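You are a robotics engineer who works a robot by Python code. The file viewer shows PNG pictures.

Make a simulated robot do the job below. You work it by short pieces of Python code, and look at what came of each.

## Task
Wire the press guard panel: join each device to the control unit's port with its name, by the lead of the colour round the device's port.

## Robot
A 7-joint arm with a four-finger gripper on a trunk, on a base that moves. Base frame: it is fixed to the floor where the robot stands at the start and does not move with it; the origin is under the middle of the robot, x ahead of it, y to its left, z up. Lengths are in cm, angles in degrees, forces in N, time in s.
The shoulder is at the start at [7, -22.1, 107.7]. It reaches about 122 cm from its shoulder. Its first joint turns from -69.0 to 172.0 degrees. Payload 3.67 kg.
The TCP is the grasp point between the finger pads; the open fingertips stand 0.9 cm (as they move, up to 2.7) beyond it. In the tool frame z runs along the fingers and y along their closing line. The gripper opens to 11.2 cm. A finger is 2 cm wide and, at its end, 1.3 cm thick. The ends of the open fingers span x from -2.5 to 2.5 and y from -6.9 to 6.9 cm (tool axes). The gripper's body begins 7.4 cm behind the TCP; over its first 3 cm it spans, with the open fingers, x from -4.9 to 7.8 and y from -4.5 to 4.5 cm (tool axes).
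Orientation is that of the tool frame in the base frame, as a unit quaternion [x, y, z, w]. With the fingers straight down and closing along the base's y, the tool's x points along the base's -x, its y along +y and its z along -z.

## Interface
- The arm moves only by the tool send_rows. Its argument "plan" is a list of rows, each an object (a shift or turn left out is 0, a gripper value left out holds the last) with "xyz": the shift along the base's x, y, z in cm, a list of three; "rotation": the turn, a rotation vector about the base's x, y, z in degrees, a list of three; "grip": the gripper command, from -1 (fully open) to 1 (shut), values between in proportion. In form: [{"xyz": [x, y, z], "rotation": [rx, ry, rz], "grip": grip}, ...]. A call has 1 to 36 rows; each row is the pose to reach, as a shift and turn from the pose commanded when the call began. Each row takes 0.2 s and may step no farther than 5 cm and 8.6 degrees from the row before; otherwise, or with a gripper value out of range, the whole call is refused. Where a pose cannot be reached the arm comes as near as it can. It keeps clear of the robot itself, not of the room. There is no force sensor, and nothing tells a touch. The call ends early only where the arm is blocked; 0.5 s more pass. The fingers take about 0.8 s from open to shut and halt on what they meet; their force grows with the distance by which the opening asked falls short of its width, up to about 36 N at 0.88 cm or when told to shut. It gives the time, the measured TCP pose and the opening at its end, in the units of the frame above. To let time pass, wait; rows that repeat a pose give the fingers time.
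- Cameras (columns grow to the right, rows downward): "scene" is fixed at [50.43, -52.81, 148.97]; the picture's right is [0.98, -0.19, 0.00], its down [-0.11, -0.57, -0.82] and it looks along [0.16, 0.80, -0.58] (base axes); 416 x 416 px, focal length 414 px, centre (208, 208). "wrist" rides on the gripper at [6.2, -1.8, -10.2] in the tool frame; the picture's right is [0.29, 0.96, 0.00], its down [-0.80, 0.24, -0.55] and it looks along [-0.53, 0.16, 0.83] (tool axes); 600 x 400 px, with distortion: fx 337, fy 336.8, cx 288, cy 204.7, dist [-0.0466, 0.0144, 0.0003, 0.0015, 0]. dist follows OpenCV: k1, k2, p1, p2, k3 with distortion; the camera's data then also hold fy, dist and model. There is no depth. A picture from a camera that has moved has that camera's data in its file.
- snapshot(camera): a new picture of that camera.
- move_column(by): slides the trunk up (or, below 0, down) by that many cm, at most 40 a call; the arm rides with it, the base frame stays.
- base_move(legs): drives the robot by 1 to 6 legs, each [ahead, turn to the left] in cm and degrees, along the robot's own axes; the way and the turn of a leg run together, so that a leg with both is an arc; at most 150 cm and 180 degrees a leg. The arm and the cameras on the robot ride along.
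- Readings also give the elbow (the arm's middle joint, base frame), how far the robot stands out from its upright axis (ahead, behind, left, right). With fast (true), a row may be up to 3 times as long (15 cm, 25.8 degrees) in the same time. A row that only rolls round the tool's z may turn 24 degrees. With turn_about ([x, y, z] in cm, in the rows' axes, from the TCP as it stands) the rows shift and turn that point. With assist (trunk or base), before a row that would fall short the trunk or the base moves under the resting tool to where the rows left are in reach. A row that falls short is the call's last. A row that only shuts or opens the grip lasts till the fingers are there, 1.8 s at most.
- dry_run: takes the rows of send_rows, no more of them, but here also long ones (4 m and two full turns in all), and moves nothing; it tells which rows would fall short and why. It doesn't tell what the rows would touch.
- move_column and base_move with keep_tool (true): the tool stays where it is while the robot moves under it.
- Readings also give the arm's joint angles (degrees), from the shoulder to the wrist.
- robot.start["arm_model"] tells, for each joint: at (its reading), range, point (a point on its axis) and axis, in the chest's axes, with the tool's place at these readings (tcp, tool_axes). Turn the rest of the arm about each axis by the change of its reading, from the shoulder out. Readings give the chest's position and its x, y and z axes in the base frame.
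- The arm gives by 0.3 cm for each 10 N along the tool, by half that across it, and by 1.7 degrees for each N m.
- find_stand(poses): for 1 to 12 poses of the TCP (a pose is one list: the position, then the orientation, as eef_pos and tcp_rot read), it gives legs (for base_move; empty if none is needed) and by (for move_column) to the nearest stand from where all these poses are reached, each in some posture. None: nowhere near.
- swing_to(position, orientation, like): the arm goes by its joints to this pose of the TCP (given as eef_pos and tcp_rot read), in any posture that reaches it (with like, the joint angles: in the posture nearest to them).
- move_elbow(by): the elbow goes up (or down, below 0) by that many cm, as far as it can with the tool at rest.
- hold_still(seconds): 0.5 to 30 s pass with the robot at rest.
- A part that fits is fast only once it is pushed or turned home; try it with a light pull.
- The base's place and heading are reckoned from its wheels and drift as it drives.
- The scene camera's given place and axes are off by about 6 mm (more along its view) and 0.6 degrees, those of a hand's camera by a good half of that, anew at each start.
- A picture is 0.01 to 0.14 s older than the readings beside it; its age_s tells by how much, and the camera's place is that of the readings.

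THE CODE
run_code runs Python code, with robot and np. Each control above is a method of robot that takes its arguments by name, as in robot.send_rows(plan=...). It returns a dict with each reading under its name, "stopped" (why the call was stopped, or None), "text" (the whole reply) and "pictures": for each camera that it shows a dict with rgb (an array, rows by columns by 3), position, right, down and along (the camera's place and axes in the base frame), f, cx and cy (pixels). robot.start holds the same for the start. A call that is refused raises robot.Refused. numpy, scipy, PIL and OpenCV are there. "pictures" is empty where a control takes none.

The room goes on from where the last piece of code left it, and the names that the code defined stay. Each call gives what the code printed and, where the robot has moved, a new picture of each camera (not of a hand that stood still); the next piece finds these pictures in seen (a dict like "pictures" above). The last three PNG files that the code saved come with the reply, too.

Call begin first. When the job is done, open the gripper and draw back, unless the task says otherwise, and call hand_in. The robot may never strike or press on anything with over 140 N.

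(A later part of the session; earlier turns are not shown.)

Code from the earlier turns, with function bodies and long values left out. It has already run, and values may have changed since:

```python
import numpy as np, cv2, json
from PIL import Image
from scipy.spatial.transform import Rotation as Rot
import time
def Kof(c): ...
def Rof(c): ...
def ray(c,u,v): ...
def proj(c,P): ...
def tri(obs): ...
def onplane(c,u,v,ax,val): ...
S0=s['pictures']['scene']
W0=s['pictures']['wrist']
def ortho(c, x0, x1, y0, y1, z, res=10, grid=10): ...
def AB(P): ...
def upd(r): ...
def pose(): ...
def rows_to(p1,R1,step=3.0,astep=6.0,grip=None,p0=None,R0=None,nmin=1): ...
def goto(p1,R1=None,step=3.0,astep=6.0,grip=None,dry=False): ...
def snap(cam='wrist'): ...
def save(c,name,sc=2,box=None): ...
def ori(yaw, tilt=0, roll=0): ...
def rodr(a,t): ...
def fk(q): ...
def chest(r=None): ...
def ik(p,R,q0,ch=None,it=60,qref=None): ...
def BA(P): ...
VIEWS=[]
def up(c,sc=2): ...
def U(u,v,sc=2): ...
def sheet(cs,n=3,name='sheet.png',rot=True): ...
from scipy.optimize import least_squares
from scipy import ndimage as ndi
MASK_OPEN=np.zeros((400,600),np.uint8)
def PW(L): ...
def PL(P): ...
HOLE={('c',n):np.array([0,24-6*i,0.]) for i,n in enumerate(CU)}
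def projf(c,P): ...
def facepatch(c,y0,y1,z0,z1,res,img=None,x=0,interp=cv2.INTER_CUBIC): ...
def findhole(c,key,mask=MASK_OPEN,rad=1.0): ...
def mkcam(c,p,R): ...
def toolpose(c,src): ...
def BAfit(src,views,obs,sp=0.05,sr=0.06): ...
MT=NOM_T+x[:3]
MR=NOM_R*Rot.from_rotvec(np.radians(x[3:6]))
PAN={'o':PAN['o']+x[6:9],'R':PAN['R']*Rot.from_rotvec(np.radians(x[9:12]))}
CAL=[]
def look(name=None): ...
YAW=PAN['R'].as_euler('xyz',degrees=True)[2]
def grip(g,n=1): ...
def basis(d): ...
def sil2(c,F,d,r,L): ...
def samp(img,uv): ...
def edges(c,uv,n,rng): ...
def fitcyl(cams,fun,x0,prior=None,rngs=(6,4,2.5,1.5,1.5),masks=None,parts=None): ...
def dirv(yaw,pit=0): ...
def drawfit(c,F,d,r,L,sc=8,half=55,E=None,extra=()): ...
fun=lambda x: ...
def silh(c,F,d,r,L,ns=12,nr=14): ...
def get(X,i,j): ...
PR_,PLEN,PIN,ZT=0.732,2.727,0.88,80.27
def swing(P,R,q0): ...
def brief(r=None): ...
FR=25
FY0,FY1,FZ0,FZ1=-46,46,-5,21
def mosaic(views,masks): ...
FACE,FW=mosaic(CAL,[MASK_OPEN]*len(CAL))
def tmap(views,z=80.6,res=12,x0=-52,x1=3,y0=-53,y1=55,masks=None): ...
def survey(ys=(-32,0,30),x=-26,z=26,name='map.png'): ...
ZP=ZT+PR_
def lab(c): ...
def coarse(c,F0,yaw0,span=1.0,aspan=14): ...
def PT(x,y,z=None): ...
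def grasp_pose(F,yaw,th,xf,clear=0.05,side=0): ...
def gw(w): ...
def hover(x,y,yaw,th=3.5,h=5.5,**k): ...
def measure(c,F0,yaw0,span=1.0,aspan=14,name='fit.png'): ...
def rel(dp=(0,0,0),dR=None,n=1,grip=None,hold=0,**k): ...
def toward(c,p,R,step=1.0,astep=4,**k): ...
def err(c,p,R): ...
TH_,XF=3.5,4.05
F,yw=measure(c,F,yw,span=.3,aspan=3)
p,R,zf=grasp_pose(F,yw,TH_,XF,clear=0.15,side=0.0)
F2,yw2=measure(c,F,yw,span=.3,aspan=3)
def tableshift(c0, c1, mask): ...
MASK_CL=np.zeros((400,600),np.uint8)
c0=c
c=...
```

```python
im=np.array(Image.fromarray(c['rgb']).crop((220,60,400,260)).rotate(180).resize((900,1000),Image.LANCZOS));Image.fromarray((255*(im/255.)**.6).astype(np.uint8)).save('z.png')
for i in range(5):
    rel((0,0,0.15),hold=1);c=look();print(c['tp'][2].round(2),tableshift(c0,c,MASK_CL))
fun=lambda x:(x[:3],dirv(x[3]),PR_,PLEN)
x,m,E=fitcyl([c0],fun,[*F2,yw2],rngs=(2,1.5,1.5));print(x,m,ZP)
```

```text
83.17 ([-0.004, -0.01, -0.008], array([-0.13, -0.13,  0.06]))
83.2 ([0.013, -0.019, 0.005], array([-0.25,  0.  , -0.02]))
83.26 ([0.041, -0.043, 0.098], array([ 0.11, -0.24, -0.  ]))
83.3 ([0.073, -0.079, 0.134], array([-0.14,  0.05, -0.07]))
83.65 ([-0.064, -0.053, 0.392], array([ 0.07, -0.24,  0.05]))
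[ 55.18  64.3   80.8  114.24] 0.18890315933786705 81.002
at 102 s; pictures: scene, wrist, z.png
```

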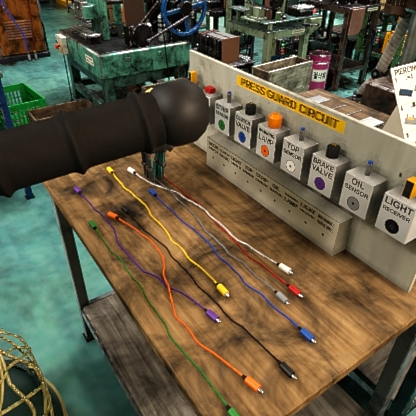

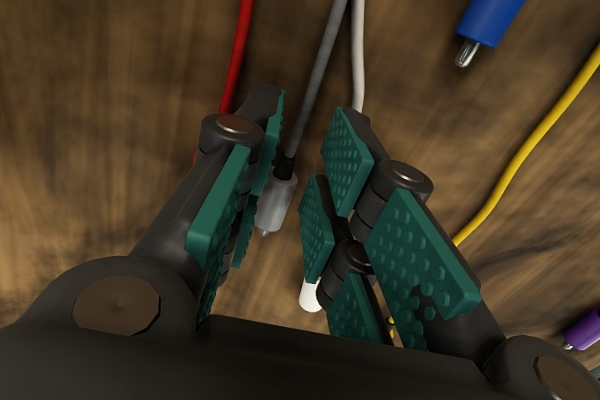

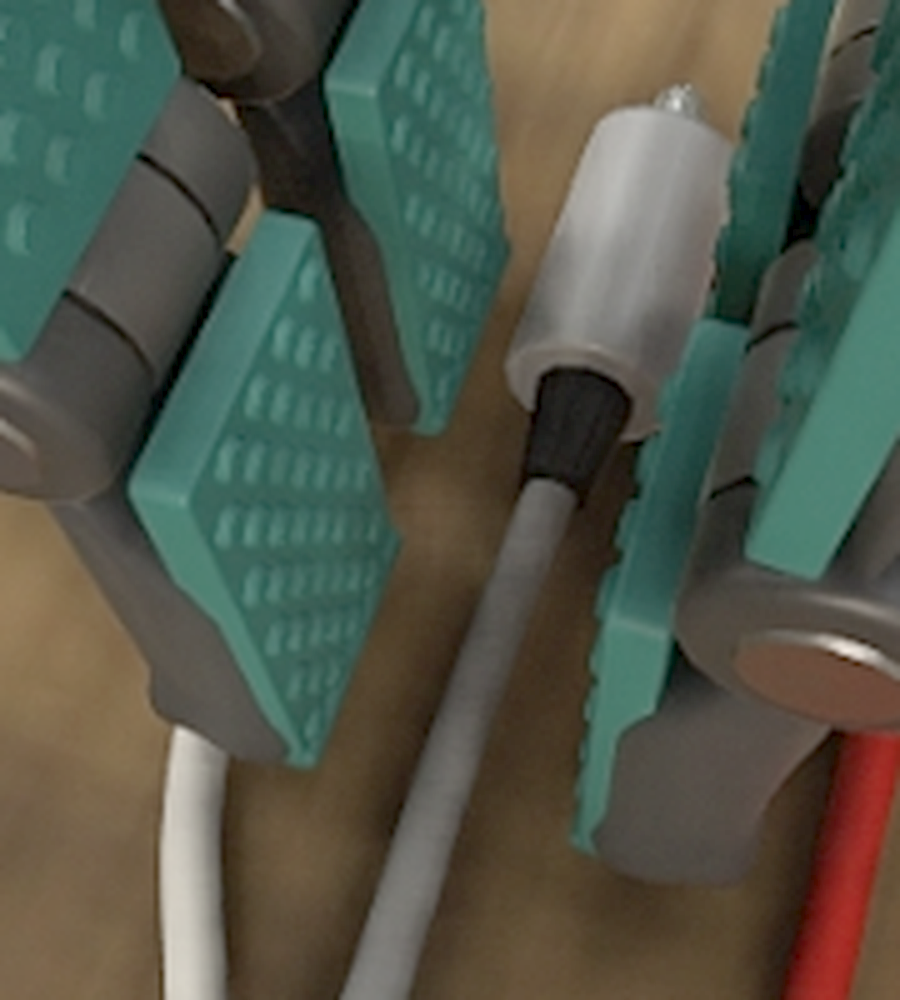

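```python
for uv in [(361,112),(362,100),(360,60)]:
    print(c0['tR'].inv().apply(onplane(c0,*uv,2,80.53)-c0['tp']))
for uv in [(359,110),(358,95),(355,60)]:
    print(c['tR'].inv().apply(onplane(c,*uv,2,80.53)-c['tp']))
F2,yw2=measure(c,F,yw,span=.3,aspan=3,name=None)
p,R,zf=grasp_pose(F2,yw,TH_,XF,clear=0.05)
toward(c,p,R,hold=1);c=look();print(err(c,p,R))
r=grip(1);brief();c=look();up(c).save('w.png')
F2,yw2=measure(c,F,yw,span=.3,aspan=3);print('in tool',c['tR'].inv().apply(F2-c['tp']))
```

```text
[2.44 2.04 2.54]
[2.88 1.88 2.51]
[4.19 1.22 2.42]
[2.38 2.06 2.98]
[2.92 1.78 2.94]
[4.09 1.16 2.86]
plug [-19.45  32.88] yaw 92.0 res 0.41 score 7.6
(array([0.04, 0.03, 0.1 ]), array([-0.1 , -0.12,  0.15]))
t 103.0 PL [-19.25  28.78  -1.52] w 1.5 J [98, 15, 67, 90, -80, -66, -19] elb [-36. -15.  37.] stop None
plug [-19.02  33.09] yaw 92.7 res 0.5 score 2.4
in tool [-4.2  -0.39  2.35]
at 103 s; pictures: scene, wrist, w.png, fit.png
```

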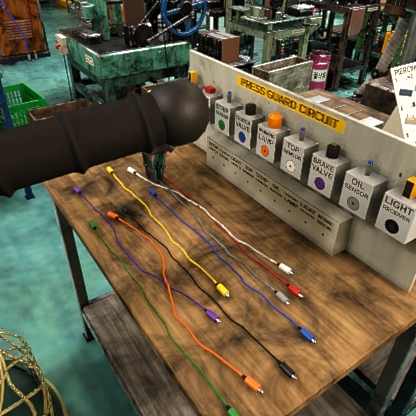

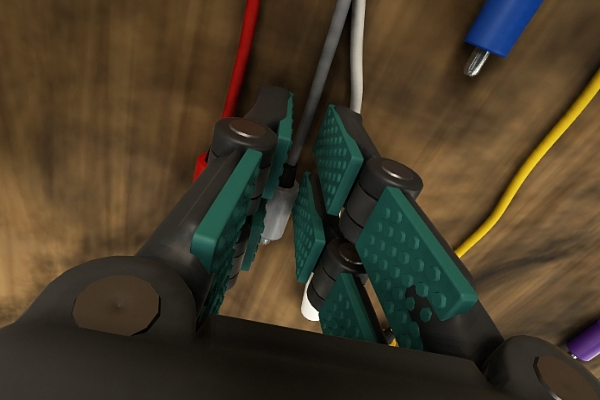

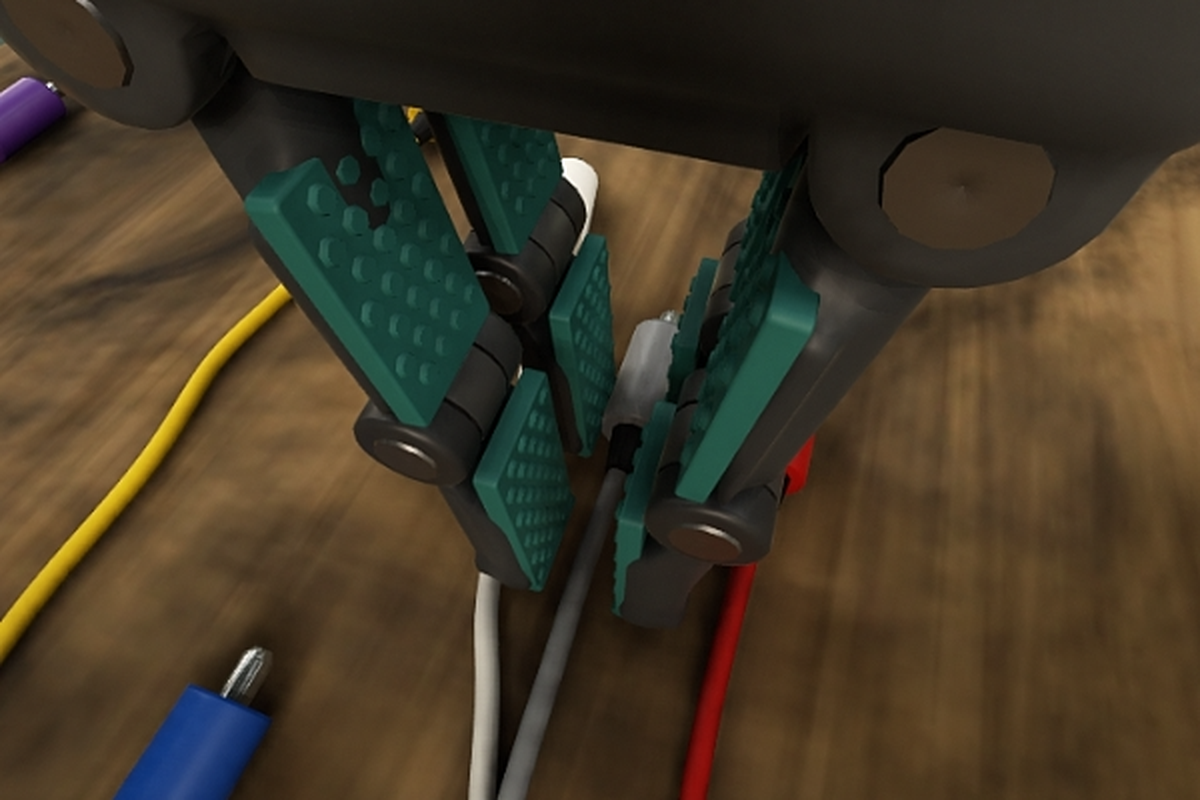

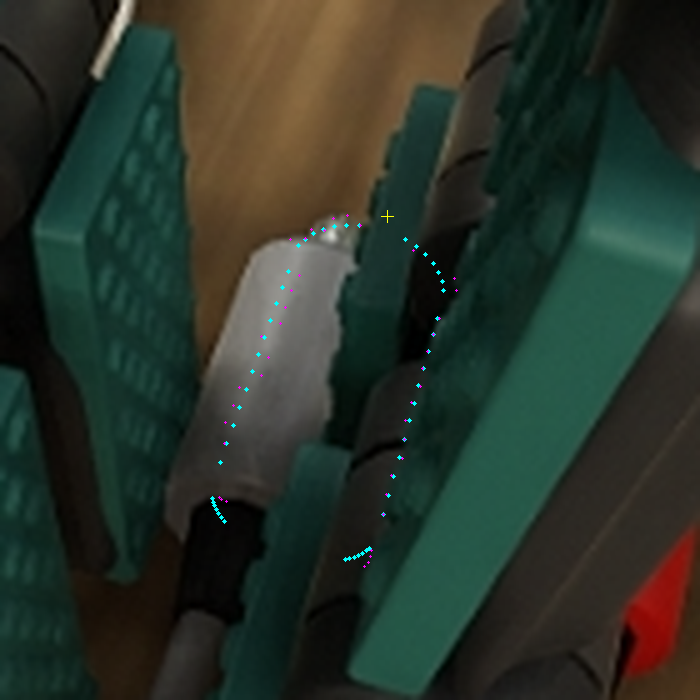

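```python
def tpatch(c,z,x0,x1,y0,y1,res=8,m=MASK_OPEN):
    X,Y=np.meshgrid(np.arange(x0,x1,1/res),np.arange(y0,y1,1/res),indexing='ij');P=PW(np.stack([X,Y,0*X],-1).reshape(-1,3)).reshape(*X.shape,3);P[...,2]=z
    uv=projf(c,P).astype(np.float32);g=np.log(cv2.remap(c['rgb'][...,0],uv[...,0],uv[...,1],cv2.INTER_CUBIC)+5.);mm=cv2.remap(m,uv[...,0],uv[...,1],cv2.INTER_NEAREST)
    return ndi.gaussian_filter(g,1.5)-ndi.gaussian_filter(g,5),ndi.binary_erosion(mm,iterations=12)
for i,j,box in [(14,1,(-12,-2,-12,8)),(14,4,(-12,-2,-12,8)),(5,6,(-12,-2,-14,6)),(7,6,(-12,-2,5,22)),(10,8,(-12,-2,22,40))]:
    zs=np.arange(79.7,80.9,.04);sc=[]
    for z in zs:
        a,ma=tpatch(CAL[i],z,*box);b,mb=tpatch(CAL[j],z,*box);k=ma&mb;sc.append(np.corrcoef(a[k],b[k])[0,1] if k.sum()>200 else 0)
    print(i,j,zs[np.argmax(sc)].round(2),round(max(sc),2),k.sum())
cg=c
rel((0,0,3),n=3);c=look();brief()
def handcrop(cs,name='hand.png',box=(235,150,325,290),sc=6):
    ims=[np.array(Image.fromarray(c['rgb']).crop(box).rotate(180).resize(((box[2]-box[0])*sc,(box[3]-box[1])*sc),Image.LANCZOS)) for c in cs]
    im=(255*(np.hstack(ims)/255.)**.75).astype(np.uint8)
    if name:Image.fromarray(im).save(name)
    return im
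handcrop([cg,c]);
```

```text
14 1 80.1 0.96 7616
14 4 80.1 0.97 6527
5 6 80.1 0.94 2036
7 6 80.06 0.98 4482
10 8 79.94 0.93 5599
t 104.1 PL [-19.16  28.66   1.54] w 1.5 J [101, 16, 68, 91, -78, -68, -20] elb [-36. -15.  39.] stop None
at 104 s; pictures: scene, wrist, hand.png
```

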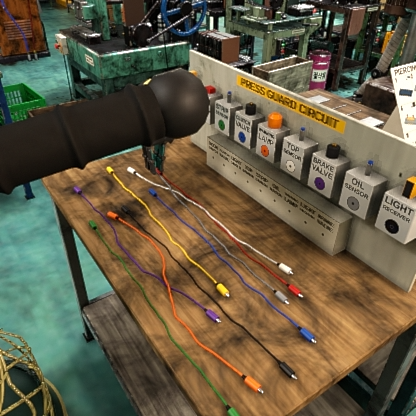

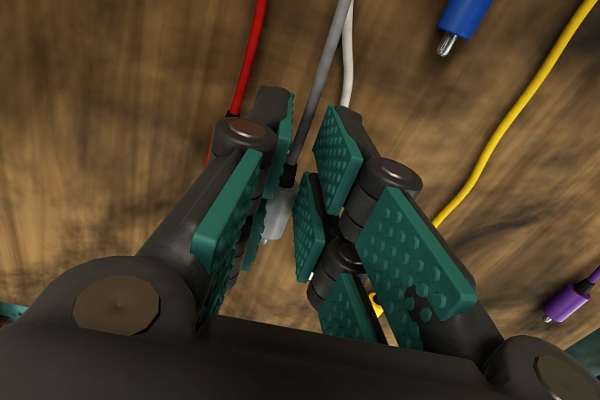

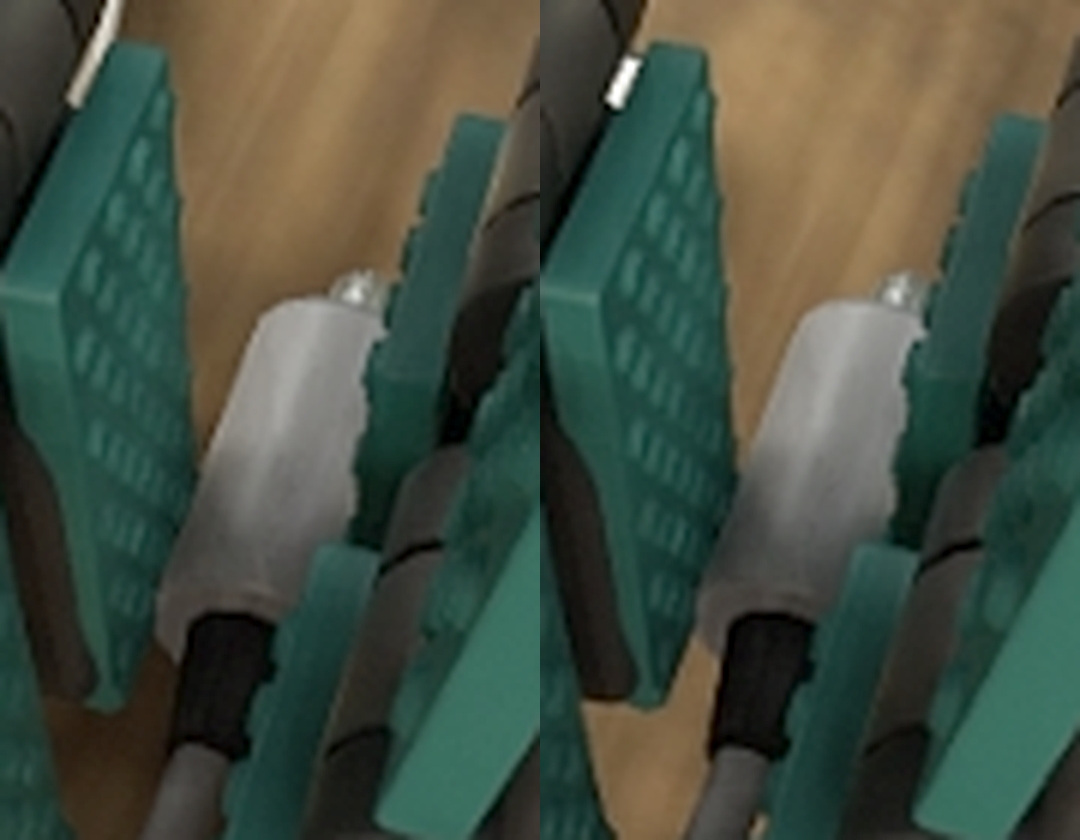

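```python
ZT=80.10;ZP=ZT+0.74
MASK_H=np.ones((400,600),np.uint8)
cv2.fillPoly(MASK_H,[np.array([(200,320),(250,275),(257,252),(262,242),(266,223),(268,202),(275,201),(281,183),(287,163),(296,95),(200,90)])],0)
def inhand(c,x0=(-4.05,0,2.4,0),pit=3.5,fixz=None,name='fit.png',rngs=(4,2.5,1.5,1.5),fixyaw=False):
    cc=mkcam(c,MT,MR);lab(cc)
    def fun(x):
        t=np.radians(pit);y=0 if fixyaw else np.radians(x[3])
        return np.array([x[0],x[1],x[2] if fixz is None else fixz]),np.array([-np.cos(t)*np.cos(y),np.sin(y),np.sin(t)*np.cos(y)]),PR_,PLEN
    x,m,E=fitcyl([cc],fun,x0,masks=[MASK_H],rngs=rngs,prior=lambda x:np.array([(x[2]-x0[2])*.3,x[3]*.02]))
    F,d,_,_=fun(x);print('in hand',F,'yaw',round(x[3],1),'res',round(m,2),'tip',F+d*PIN)
    if name:Image.fromarray(drawfit(cc,*fun(x),sc=8,half=50,E=E[0],extra=[F+d*PIN])).save(name)
    return F,d
inhand(c);inhand(c,fixz=2.55)
p,R=pose();goto(p+[0,0,6])
Fd=PT(-8,24);p,R,zf=grasp_pose(Fd,YAW+65,TH_,XF,clear=0.35)
goto(p+[0,0,8],R);goto(p+[0,0,1],R);c=look();toward(c,p,R,step=.5,hold=1);c=look();print(err(c,p,R))
r=grip(gw(2.6));c=look();F,yw=measure(c,Fd,YAW+65,span=.6,aspan=6,name='fit2.png');up(c).save('w.png')
```

```text
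in hand [-4.12  0.06  2.63] yaw 1.0 res 0.03 tip [-5.    0.07  2.68]
in hand [-4.07  0.04  2.55] yaw 1.0 res 0.01 tip [-4.95  0.05  2.6 ]
(array([-0.04,  0.06, -0.01]), array([ 0.14, -0.43,  0.26]))
plug [-7.66 23.8 ] yaw 66.8 res 0.19 score 4.9
at 109 s; pictures: scene, wrist, fit.png, fit2.png, w.png
```

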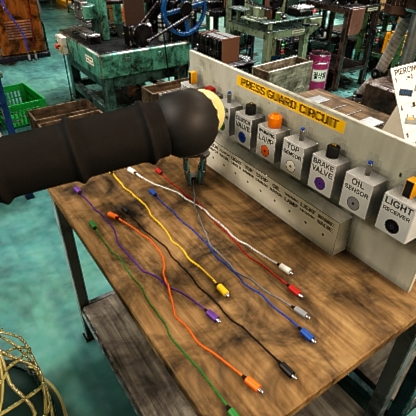

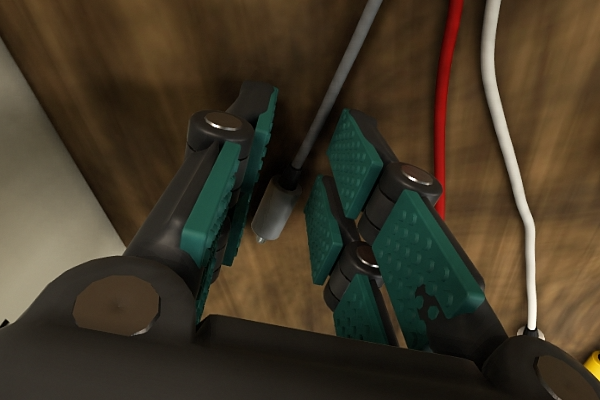

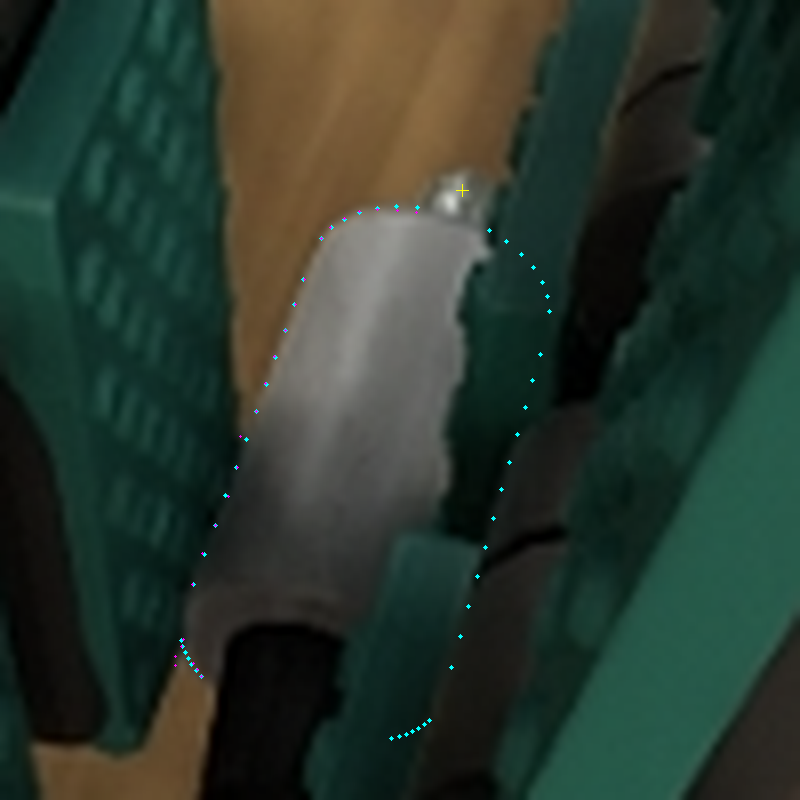

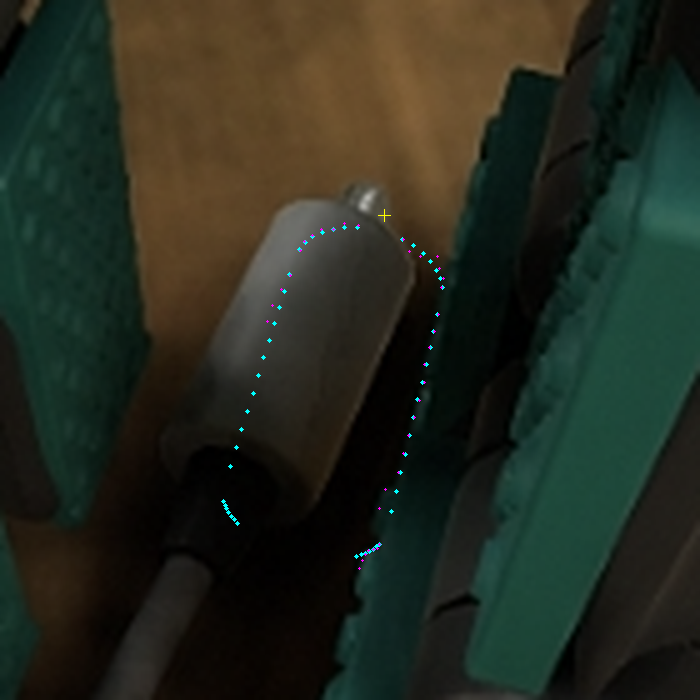

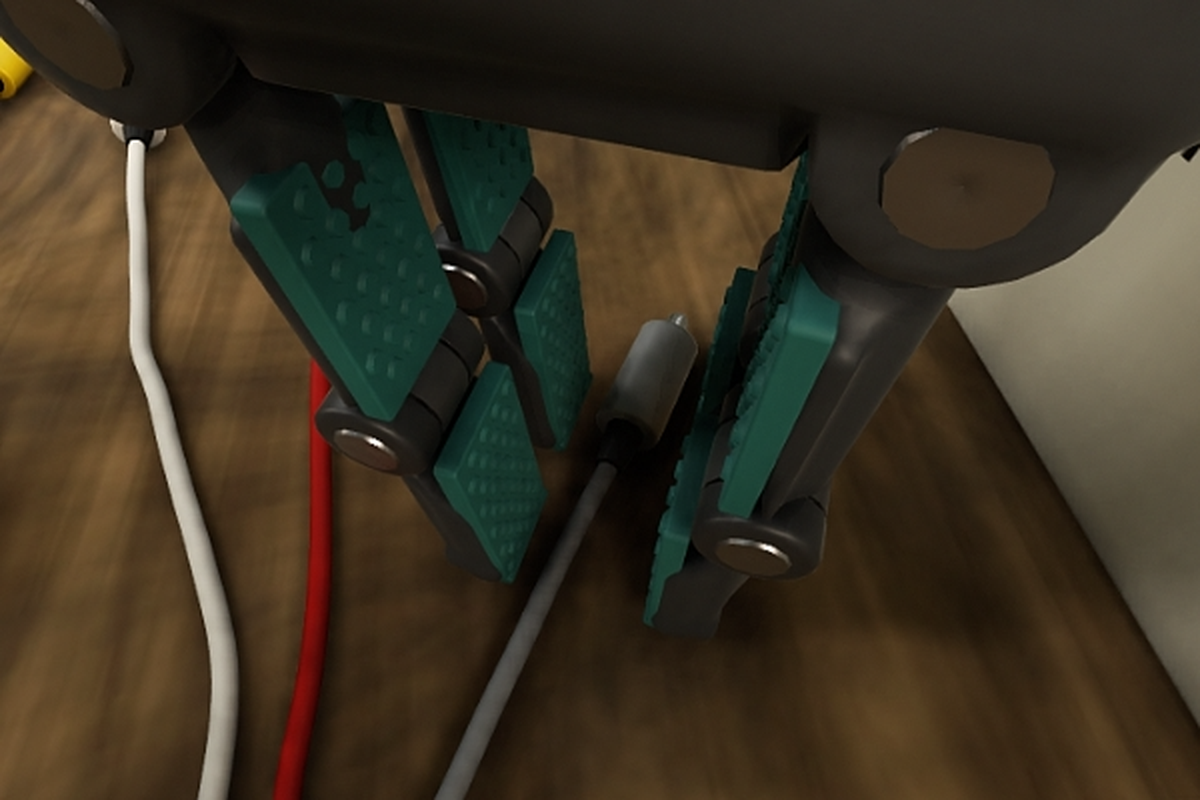

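```python
def lab(c):
    if 'lg' not in c:
        g=np.log(c['rgb'].astype(np.float32)+10);L=g.mean(2)
        c['lg']=np.stack([L*28,(g[...,0]-g[...,1])*45,(g[...,1]-g[...,2])*40],-1).astype(np.float32)
    c['lab']=c['lg'];return c['lg']
_edges=edges
def edges(c,uv,n,rng):
    lab(c);return _edges(c,uv,n,rng)
rel((0,0,4),n=3);grip(gw(5.5));c=look();F,yw=measure(c,Fd,YAW+55,span=.8,aspan=12)
# scene camera resection
pts=[];uvs=[]
for n,uv in dict(yellow=(560,313),red=(610,343),green=(664,375),blue=(726,412),orange=(794,452),white=(870,498),purple=(958,550),grey=(1058,609),black=(1175,679)).items():
    pts.append(PW(HOLE['d',n]));uvs.append(uv)
for n,uv in dict(red=(639,473),blue=(671,495),yellow=(705,519),white=(742,545),green=(781,572),grey=(823,602),orange=(868,633),black=(916,667),purple=(968,703)).items():
    pts.append(PW(HOLE['c',n]));uvs.append(uv)
for (x,y),uv in [((-16.2,31.5),(476,513)),((-16.2,-31.7),(884,871)),((-13.1,-25.1),(855,805)),((-23.8,21.3),(458,577)),((-22.7,-42),(922,1004)),((-29.3,40.9),(329,511)),((-29.6,-22.4),(668,868)),((-31.4,-45.5),(861,1107)),((-35.8,-27.2),(637,946)),((-34.5,17.6),(377,629))]:
    pts.append(PT(x,y));uvs.append(uv)
pts=np.array(pts);uvs=(np.array(uvs)+.5)/3-.5;R0=Rot.from_matrix(Rof(S0))
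f=least_squares(lambda x:(projf(mkcam(S0,S0['position']+x[:3],Rot.from_rotvec(np.radians(x[3:]))*R0),pts)-uvs).ravel(),np.zeros(6));print(f.x,np.abs(f.fun).max(),f.fun.std())
SCP=(S0['position']+f.x[:3],Rot.from_rotvec(np.radians(f.x[3:]))*R0)
def scene(): return mkcam(snap('scene'),*SCP)
def smap(name='smap.png',res=11):
    c=scene();Image.fromarray(tmap([c],z=80.5,res=res)).save(name);return c
smap();
```

```text
plug [-7.94 24.  ] yaw 59.2 res 0.29 score 15.1
[-1.41 -1.12  0.16 -0.04 -0.92 -0.87] 0.6453853172409367 0.22019152180649554
at 111 s; pictures: scene, wrist, fit.png, smap.png
```

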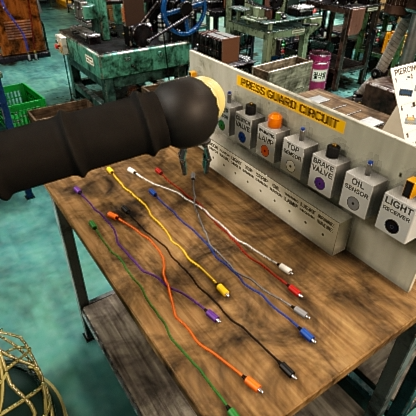

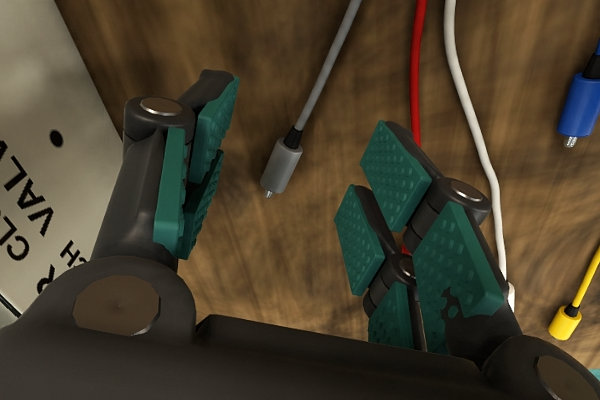

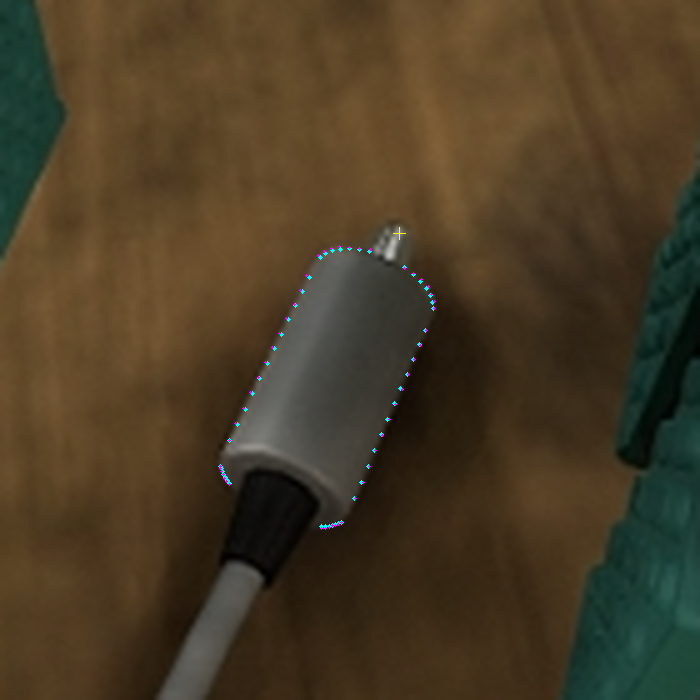

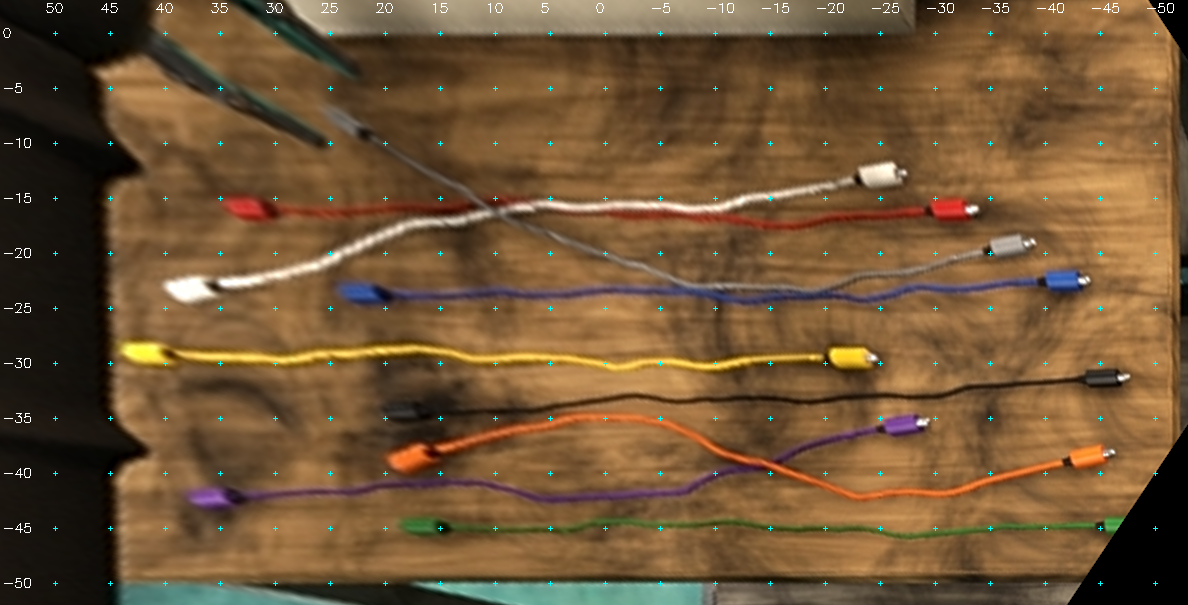

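```python
def descend(c,F,yw,th,xf,w=2.3,side=0,press=0.05):
    p,R,zf=grasp_pose(F,yw,th,xf,clear=0.0,side=side)
    toward(c,p+[0,0,1.8],R,grip=gw(w),hold=3);c=look()
    toward(c,p+[0,0,0.4],R,step=.5,hold=1);c=look();print('above',*err(c,p,R))
    toward(c,p-[0,0,press],R,step=.3,hold=1);c=look();print('down',*err(c,p,R))
    return c,p,R,zf
c,p,R,zf=descend(c,F,yw,TH_,XF)
c0=c
rel((0,0,-0.2),hold=1);c=look();print(c['tp'][2].round(2),tableshift(c0,c,MASK_CL))
F2,yw2=measure(c,F,yw,span=0);print('in tool',c['tR'].inv().apply(F2-c['tp']),zf)
```

```text
above [-0.02  0.09  0.34] [-0.13 -0.04 -0.21]
down [-0.05 -0.04 -0.07] [ 0.15  0.35 -0.24]
82.83 ([-0.014, 0.016, -0.062], array([-0.34,  0.12,  0.11]))
plug [-7.89 24.04] yaw 60.3 res 0.27 score 0
in tool [-4.19  0.03  2.25] 2.339232333564099
at 115 s; pictures: scene, wrist, fit.png
```

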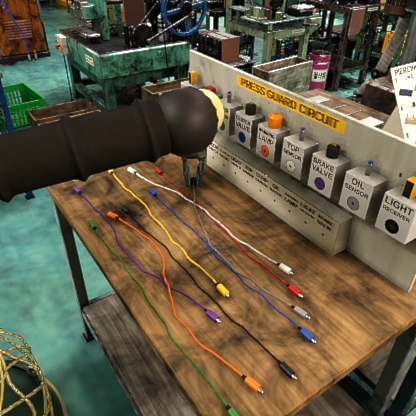

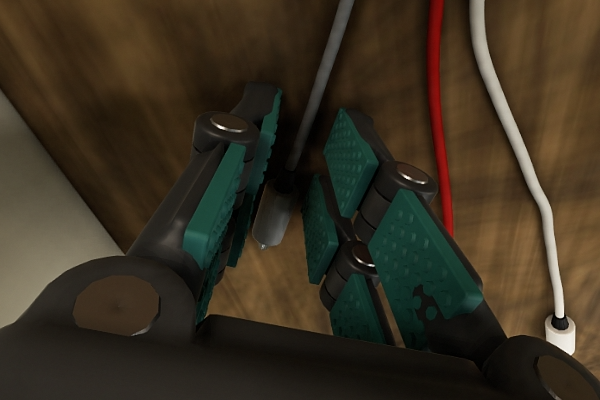

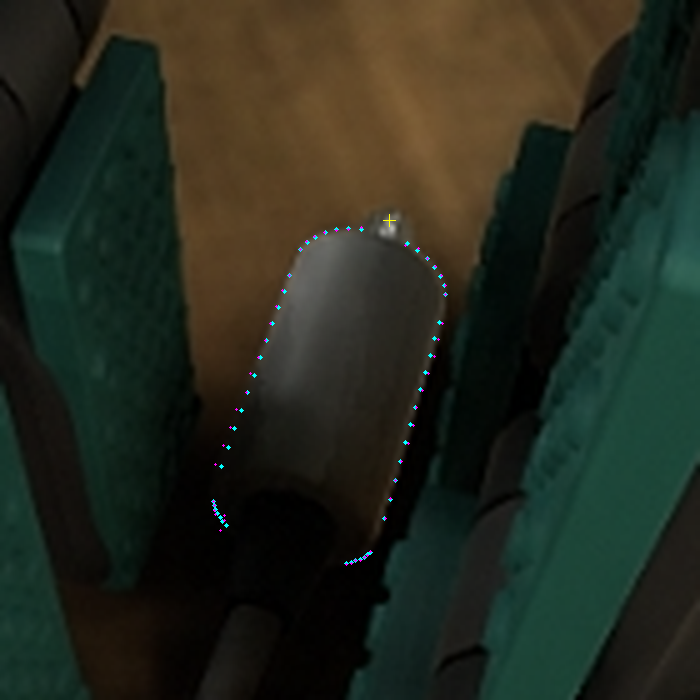

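```python
rel(dirv(yw)*0.15+[0,0,0.2],hold=1)
r=grip(1);cg=look();brief();print(cg['tp'][2])
F2=None
zg=cg['tp'][2]
rel((0,0,5),n=4);c=look();brief()
handcrop([cg,c]);Fh,dh=inhand(c,x0=(-4.05,0.04,2.3,0))
Fh,dh=inhand(c,x0=(-4.05,0.04,2.3,0),fixz=2.3)
```

```text
t 116.0 PL [-10.1   20.62  -1.57] w 1.52 J [98, 19, 65, 81, -78, -66, 1] elb [-36. -18.  36.] stop None
82.96639053336357
t 117.2 PL [-10.12  20.57   3.27] w 1.52 J [102, 20, 66, 82, -76, -69, 1] elb [-37. -19.  39.] stop None
in hand [-4.09  0.07  2.31] yaw 1.0 res 0.0 tip [-4.97  0.08  2.36]
in hand [-4.08  0.06  2.3 ] yaw 0.9 res 0.0 tip [-4.96  0.08  2.35]
at 117 s; pictures: scene, wrist, hand.png, fit.png
```

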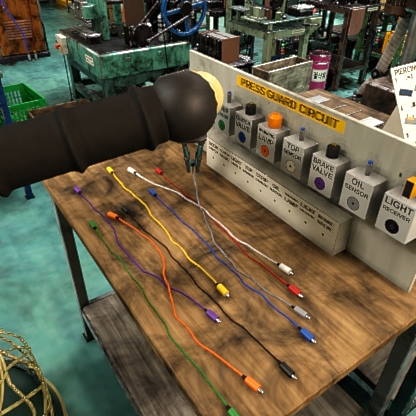

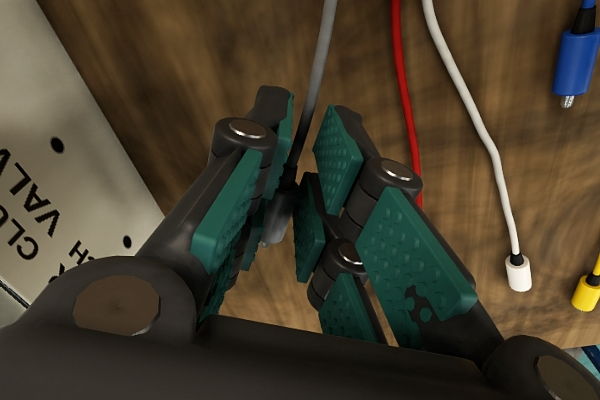

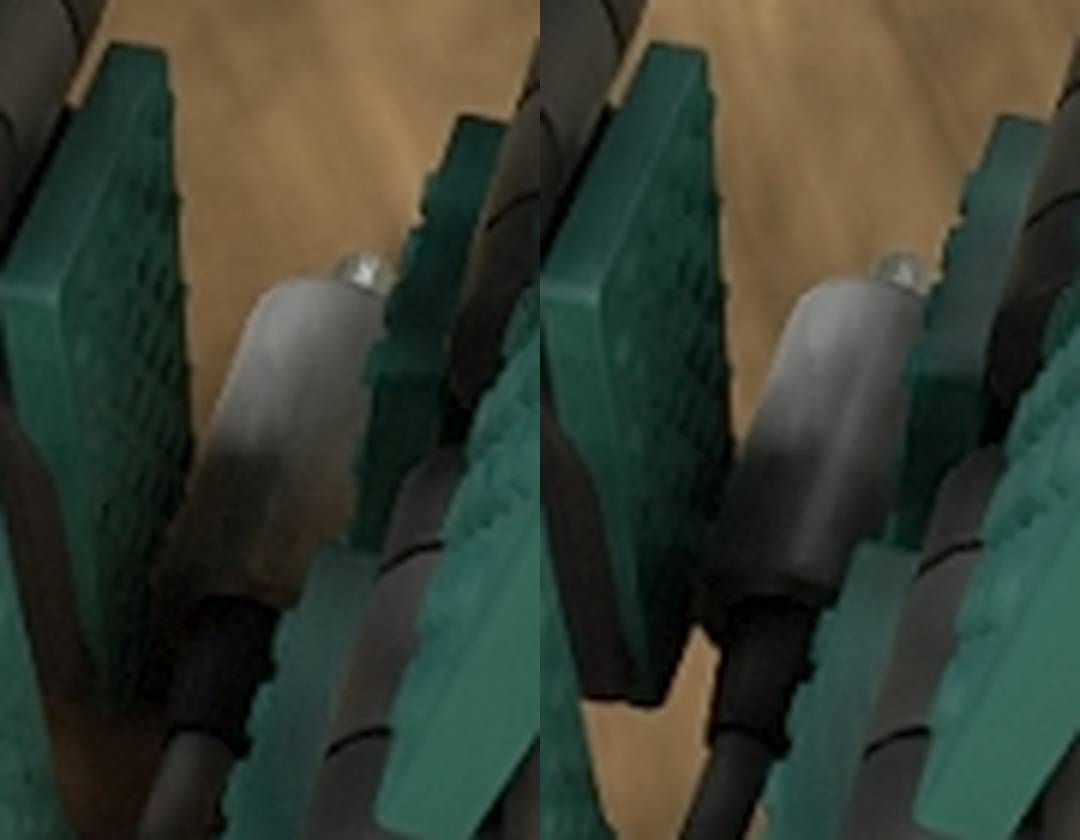

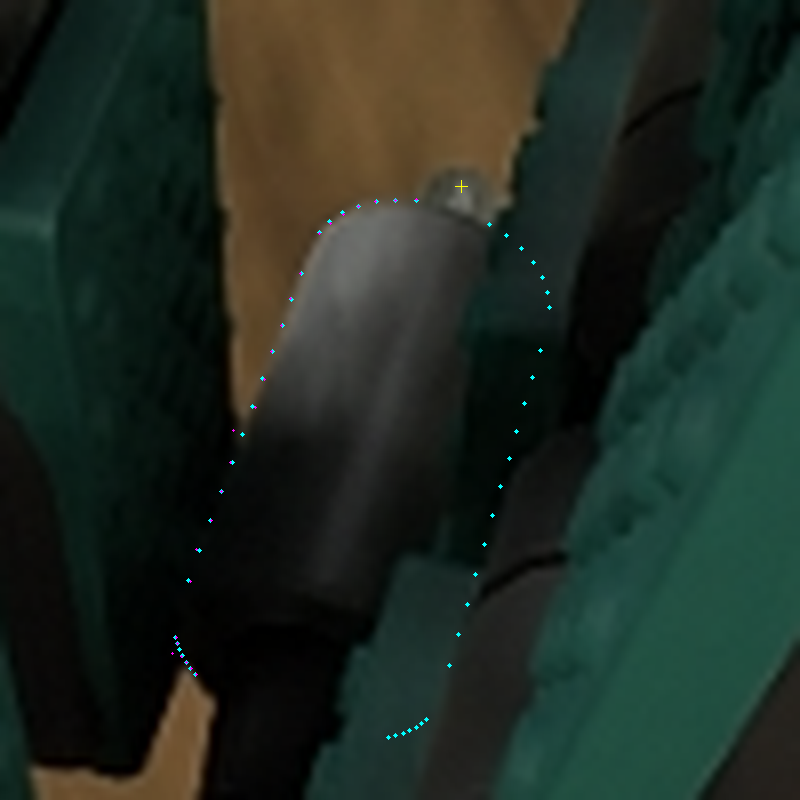

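```python
def plugpose(Fpl,yaw=0,pitch=0,roll=0,Fh_=None,dh_=None):
    # tool pose that puts the held plug's front centre at Fpl (panel frame) with the given heading
    Fh_=Fh if Fh_ is None else Fh_;dh_=dh if dh_ is None else dh_
    th=np.degrees(np.arctan2(dh_[2],-dh_[0]))
    R=PAN['R']*Rot.from_euler('z',yaw,degrees=True)*Rot.from_euler('y',-pitch,degrees=True)*Rot.from_euler('x',roll,degrees=True)*ori(0,th)
    return PW(Fpl)-R.apply(Fh_),R
def carry(Fpl,yaw=0,pitch=0,roll=0,step=2.5,astep=6):
    p,R=plugpose(Fpl,yaw,pitch,roll);return goto(p,R,step=step,astep=astep)
carry((-8,22,12),20);carry((-8,10,16),0);brief();smap('s1.png')
```

```text
t 120.6 PL [-12.07  10.05  18.28] w 1.52 J [116, 29, 62, 91, -70, -75, 56] elb [-43. -27.  50.] stop None
at 121 s; pictures: scene, wrist, s1.png
```

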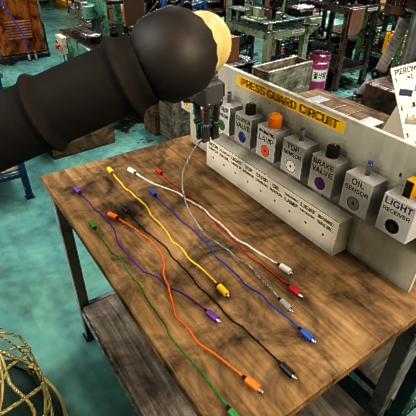

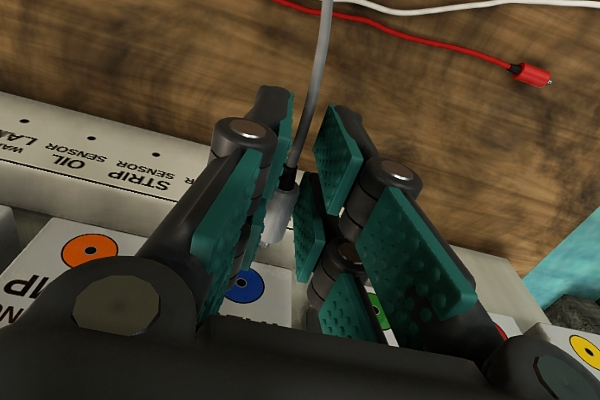

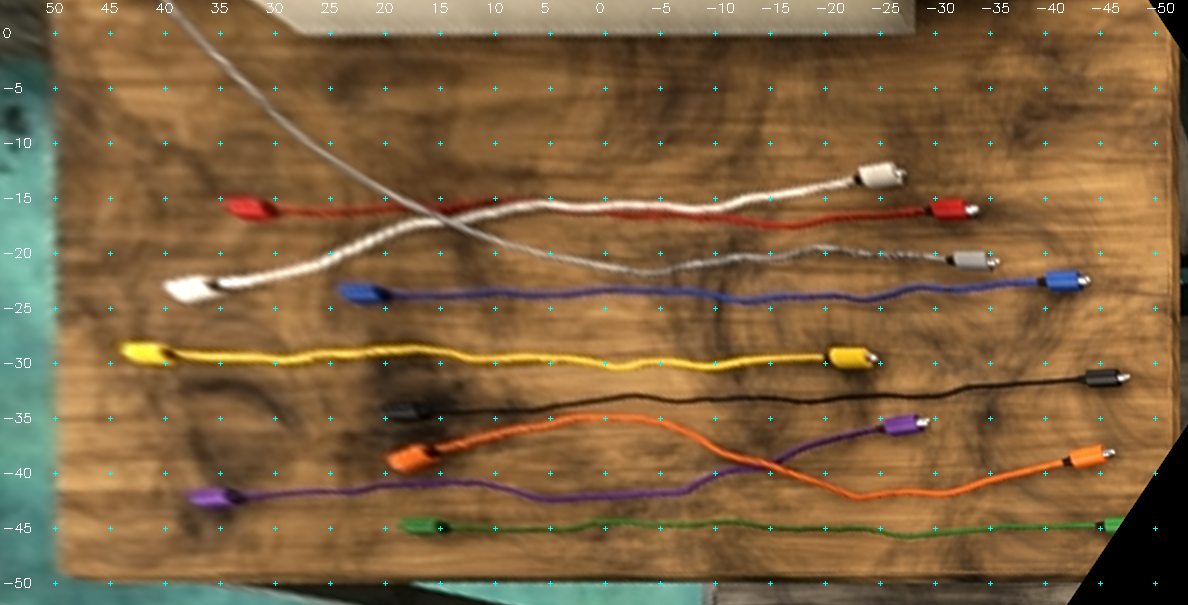

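```python
carry((-7,-6,15),0);carry((-5,-6,6),0);carry((-3,-6,0),0,1.5);brief();smap('s1.png');c=look();up(c).save('w.png')
```

```text
t 125.1 PL [-7.18 -6.06  1.89] w 1.52 J [107, 38, 56, 87, -78, -64, 46] elb [-44. -34.  41.] stop None
at 125 s; pictures: scene, wrist, s1.png, w.png
```

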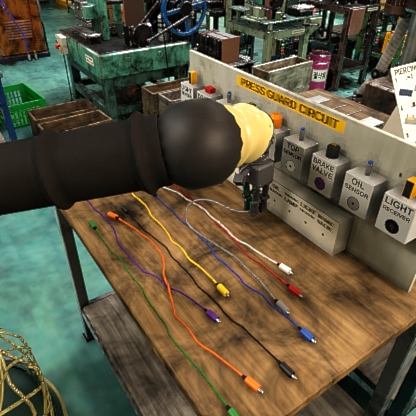

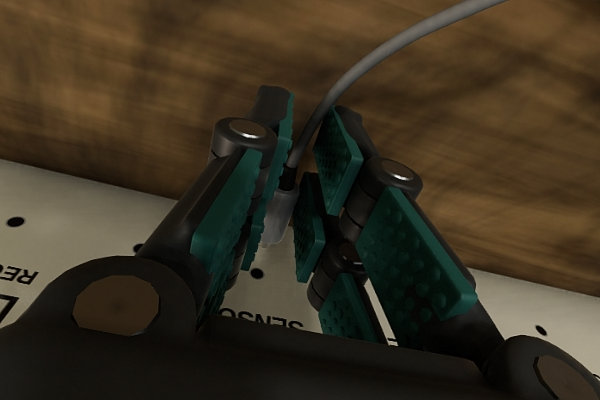

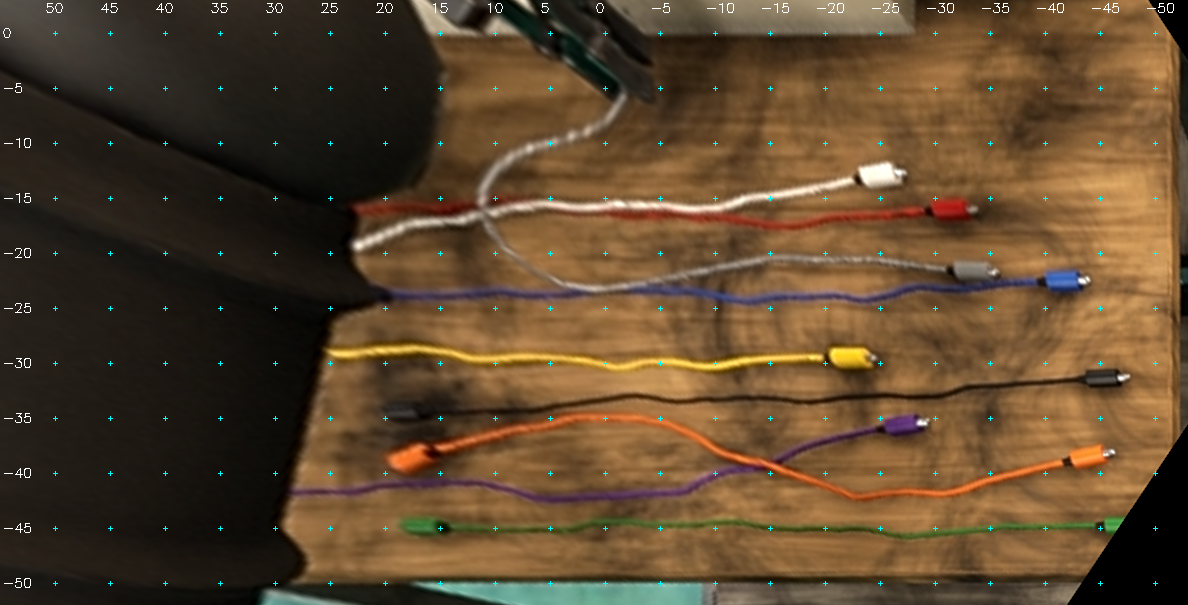

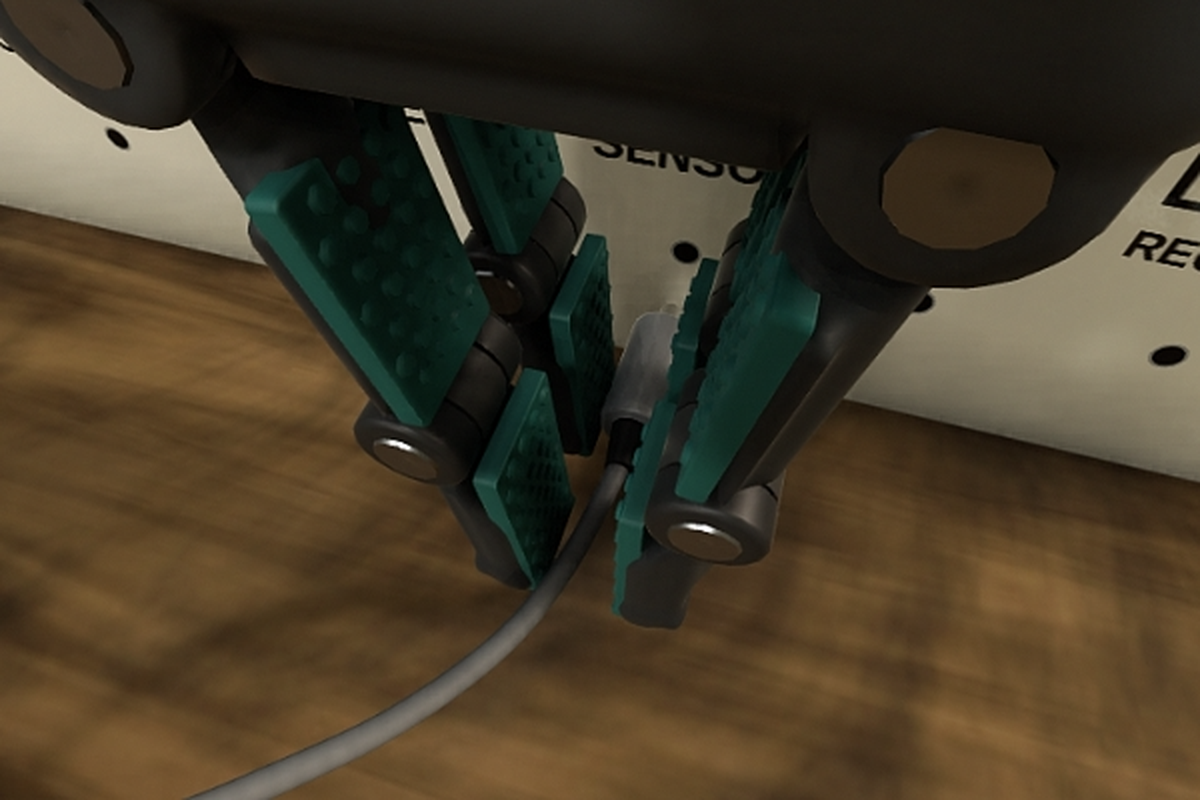

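```python
MASK_V=np.zeros((400,600),np.uint8)
cv2.fillPoly(MASK_V,[np.array(p) for p in ([(0,0),(190,0),(200,150),(130,251),(100,251),(48,278),(22,308),(0,320)],[(256,254),(290,254),(292,285),(304,290),(304,310),(316,327),(224,310),(234,290),(253,273)],[(483,292),(502,333),(540,331),(599,358),(599,0),(380,0),(390,150),(430,175)])],1)
ys_=FY1-np.arange(FACE.shape[1])/FR;zs_=FZ1-np.arange(FACE.shape[0])/FR;Z_,Y_=np.meshgrid(zs_,ys_,indexing='ij')
FMASK=((np.abs(Y_)<27.4)&(Z_>-3.8)&(Z_<5.6))|((np.abs((Y_+5)%10-5)<3.3)&(np.abs(Y_)<44)&(Z_>11.0)&(Z_<19.2)&~((Y_<-40)&(Z_>16.8)))
FMASK=FMASK.astype(np.float32);FLOG=np.log(FACE.astype(np.float32)+12)
uu,vv=np.meshgrid(np.arange(600),np.arange(400))
RAYS=cv2.undistortPoints(np.stack([uu,vv],-1).reshape(-1,1,2).astype(np.float64),Kof(W0),np.array(W0['dist'])).reshape(400,600,2)
RAYS=np.concatenate([RAYS,np.ones((400,600,1))],2).astype(np.float32)
def facemap(pos,Rm):
    o=PL(pos);D=RAYS@(PAN['R'].inv().as_matrix()@Rm).T.astype(np.float32);t=-o[0]/np.maximum(D[...,0],1e-3)
    return ((FY1-(o[1]+t*D[...,1]))*FR).astype(np.float32),((FZ1-(o[2]+t*D[...,2]))*FR).astype(np.float32)
def locate(c,mask=None,show=None,excl=None):
    mask=MASK_V if mask is None else mask
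    I=np.log(c['rgb'].astype(np.float32)+12);x=np.zeros(6)
    def cam(x):
        R=Rot.from_rotvec(np.radians(x[3:]))*c['tR'];p=c['tp']+x[:3];return p,R,p+R.apply(MT),(R*MR).as_matrix()
    for sg in (3,2,1.3,1.3,1.3):
        mu,mv=facemap(*cam(x)[2:]);m=(cv2.remap(FMASK,mu,mv,cv2.INTER_LINEAR)>.99)*mask.astype(np.float32)
        if excl is not None:m=m*excl
        k=m>0
        if k.sum()<200:print('no face');return c
        n1=cv2.GaussianBlur(m,(0,0),sg)[...,None]+1e-4;n2=cv2.GaussianBlur(m,(0,0),sg*3)[...,None]+1e-4
        hp=lambda A:(cv2.GaussianBlur(A*m[...,None],(0,0),sg)/n1-cv2.GaussianBlur(A*m[...,None],(0,0),sg*3)/n2)[k].ravel()
        T=lambda x:hp(cv2.remap(FLOG,*facemap(*cam(x)[2:]),cv2.INTER_LINEAR))
        a=hp(I);t0=T(x);g=np.clip((a@t0)/(t0@t0+1e-9),.7,1.3);J=np.stack([(T(x+e*h)-T(x-e*h))/(2*h) for e,h in zip(np.eye(6),[.02]*3+[.08]*3)],1)*g
        r=a-g*t0;rr=np.zeros((400,600),np.float32);rr[k]=(r.reshape(-1,3)**2).mean(1);rr=cv2.GaussianBlur(rr,(0,0),4)/(cv2.GaussianBlur(m,(0,0),4)+1e-4)
        w=np.repeat(1/(1+rr[k]/0.08**2)**2,3)/(0.05**2*3*40)
        Pm=np.diag([1/.08**2]*3+[1/.08**2]*3);H=(J*w[:,None]).T@J+Pm;x=x+np.linalg.solve(H,(J*w[:,None]).T@r-Pm@x)
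    p,R,cp,cR=cam(x);d=mkcam(c,cp,Rot.from_matrix(cR));d['tp']=p;d['tR']=R;d['corr']=np.r_[PAN['R'].inv().apply(x[:3]),x[3:]];d['ncc']=np.corrcoef(a,t0)[0,1];d['sd']=np.sqrt(np.diag(np.linalg.inv(H)))
    if show:
        Tm=cv2.remap(FACE,*facemap(cp,cR),cv2.INTER_LINEAR);o=c['rgb'].copy();o[k,0]=Tm[k,0];Image.fromarray(o[::-1,::-1]).resize((1200,800)).save(show)
    return d
def pinstate(c,key):
    tip=PL(c['tp']+c['tR'].apply(Fh+dh*PIN))-HOLE[key];d=PAN['R'].inv().apply(c['tR'].apply(dh))
    return tip,np.degrees([np.arctan2(d[1],d[0]),np.arcsin(d[2])])
t0=time.time();d=locate(c,show='loc.png');print(time.time()-t0,d['corr'],d['ncc'],d['sd'])
key=('c','grey');print(pinstate(c,key),pinstate(d,key),findhole(d,key,MASK_V,.5))
inhand(c,x0=(*Fh,1),fixz=2.33)
```

```text
2.4709296226501465 [-0.12 -0.07 -0.06 -0.01 -0.05 -0.04] 0.9583114627555357 [0.01 0.01 0.01 0.04 0.07 0.04]
(array([-2.  , -0.04,  0.04]), array([0.52, 1.45])) (array([-2.12, -0.12, -0.01]), array([0.48, 1.49])) None
in hand [-4.11  0.08  2.33] yaw 1.0 res 0.01 tip [-4.98  0.1   2.38]
at 125 s; pictures: loc.png, fit.png
```

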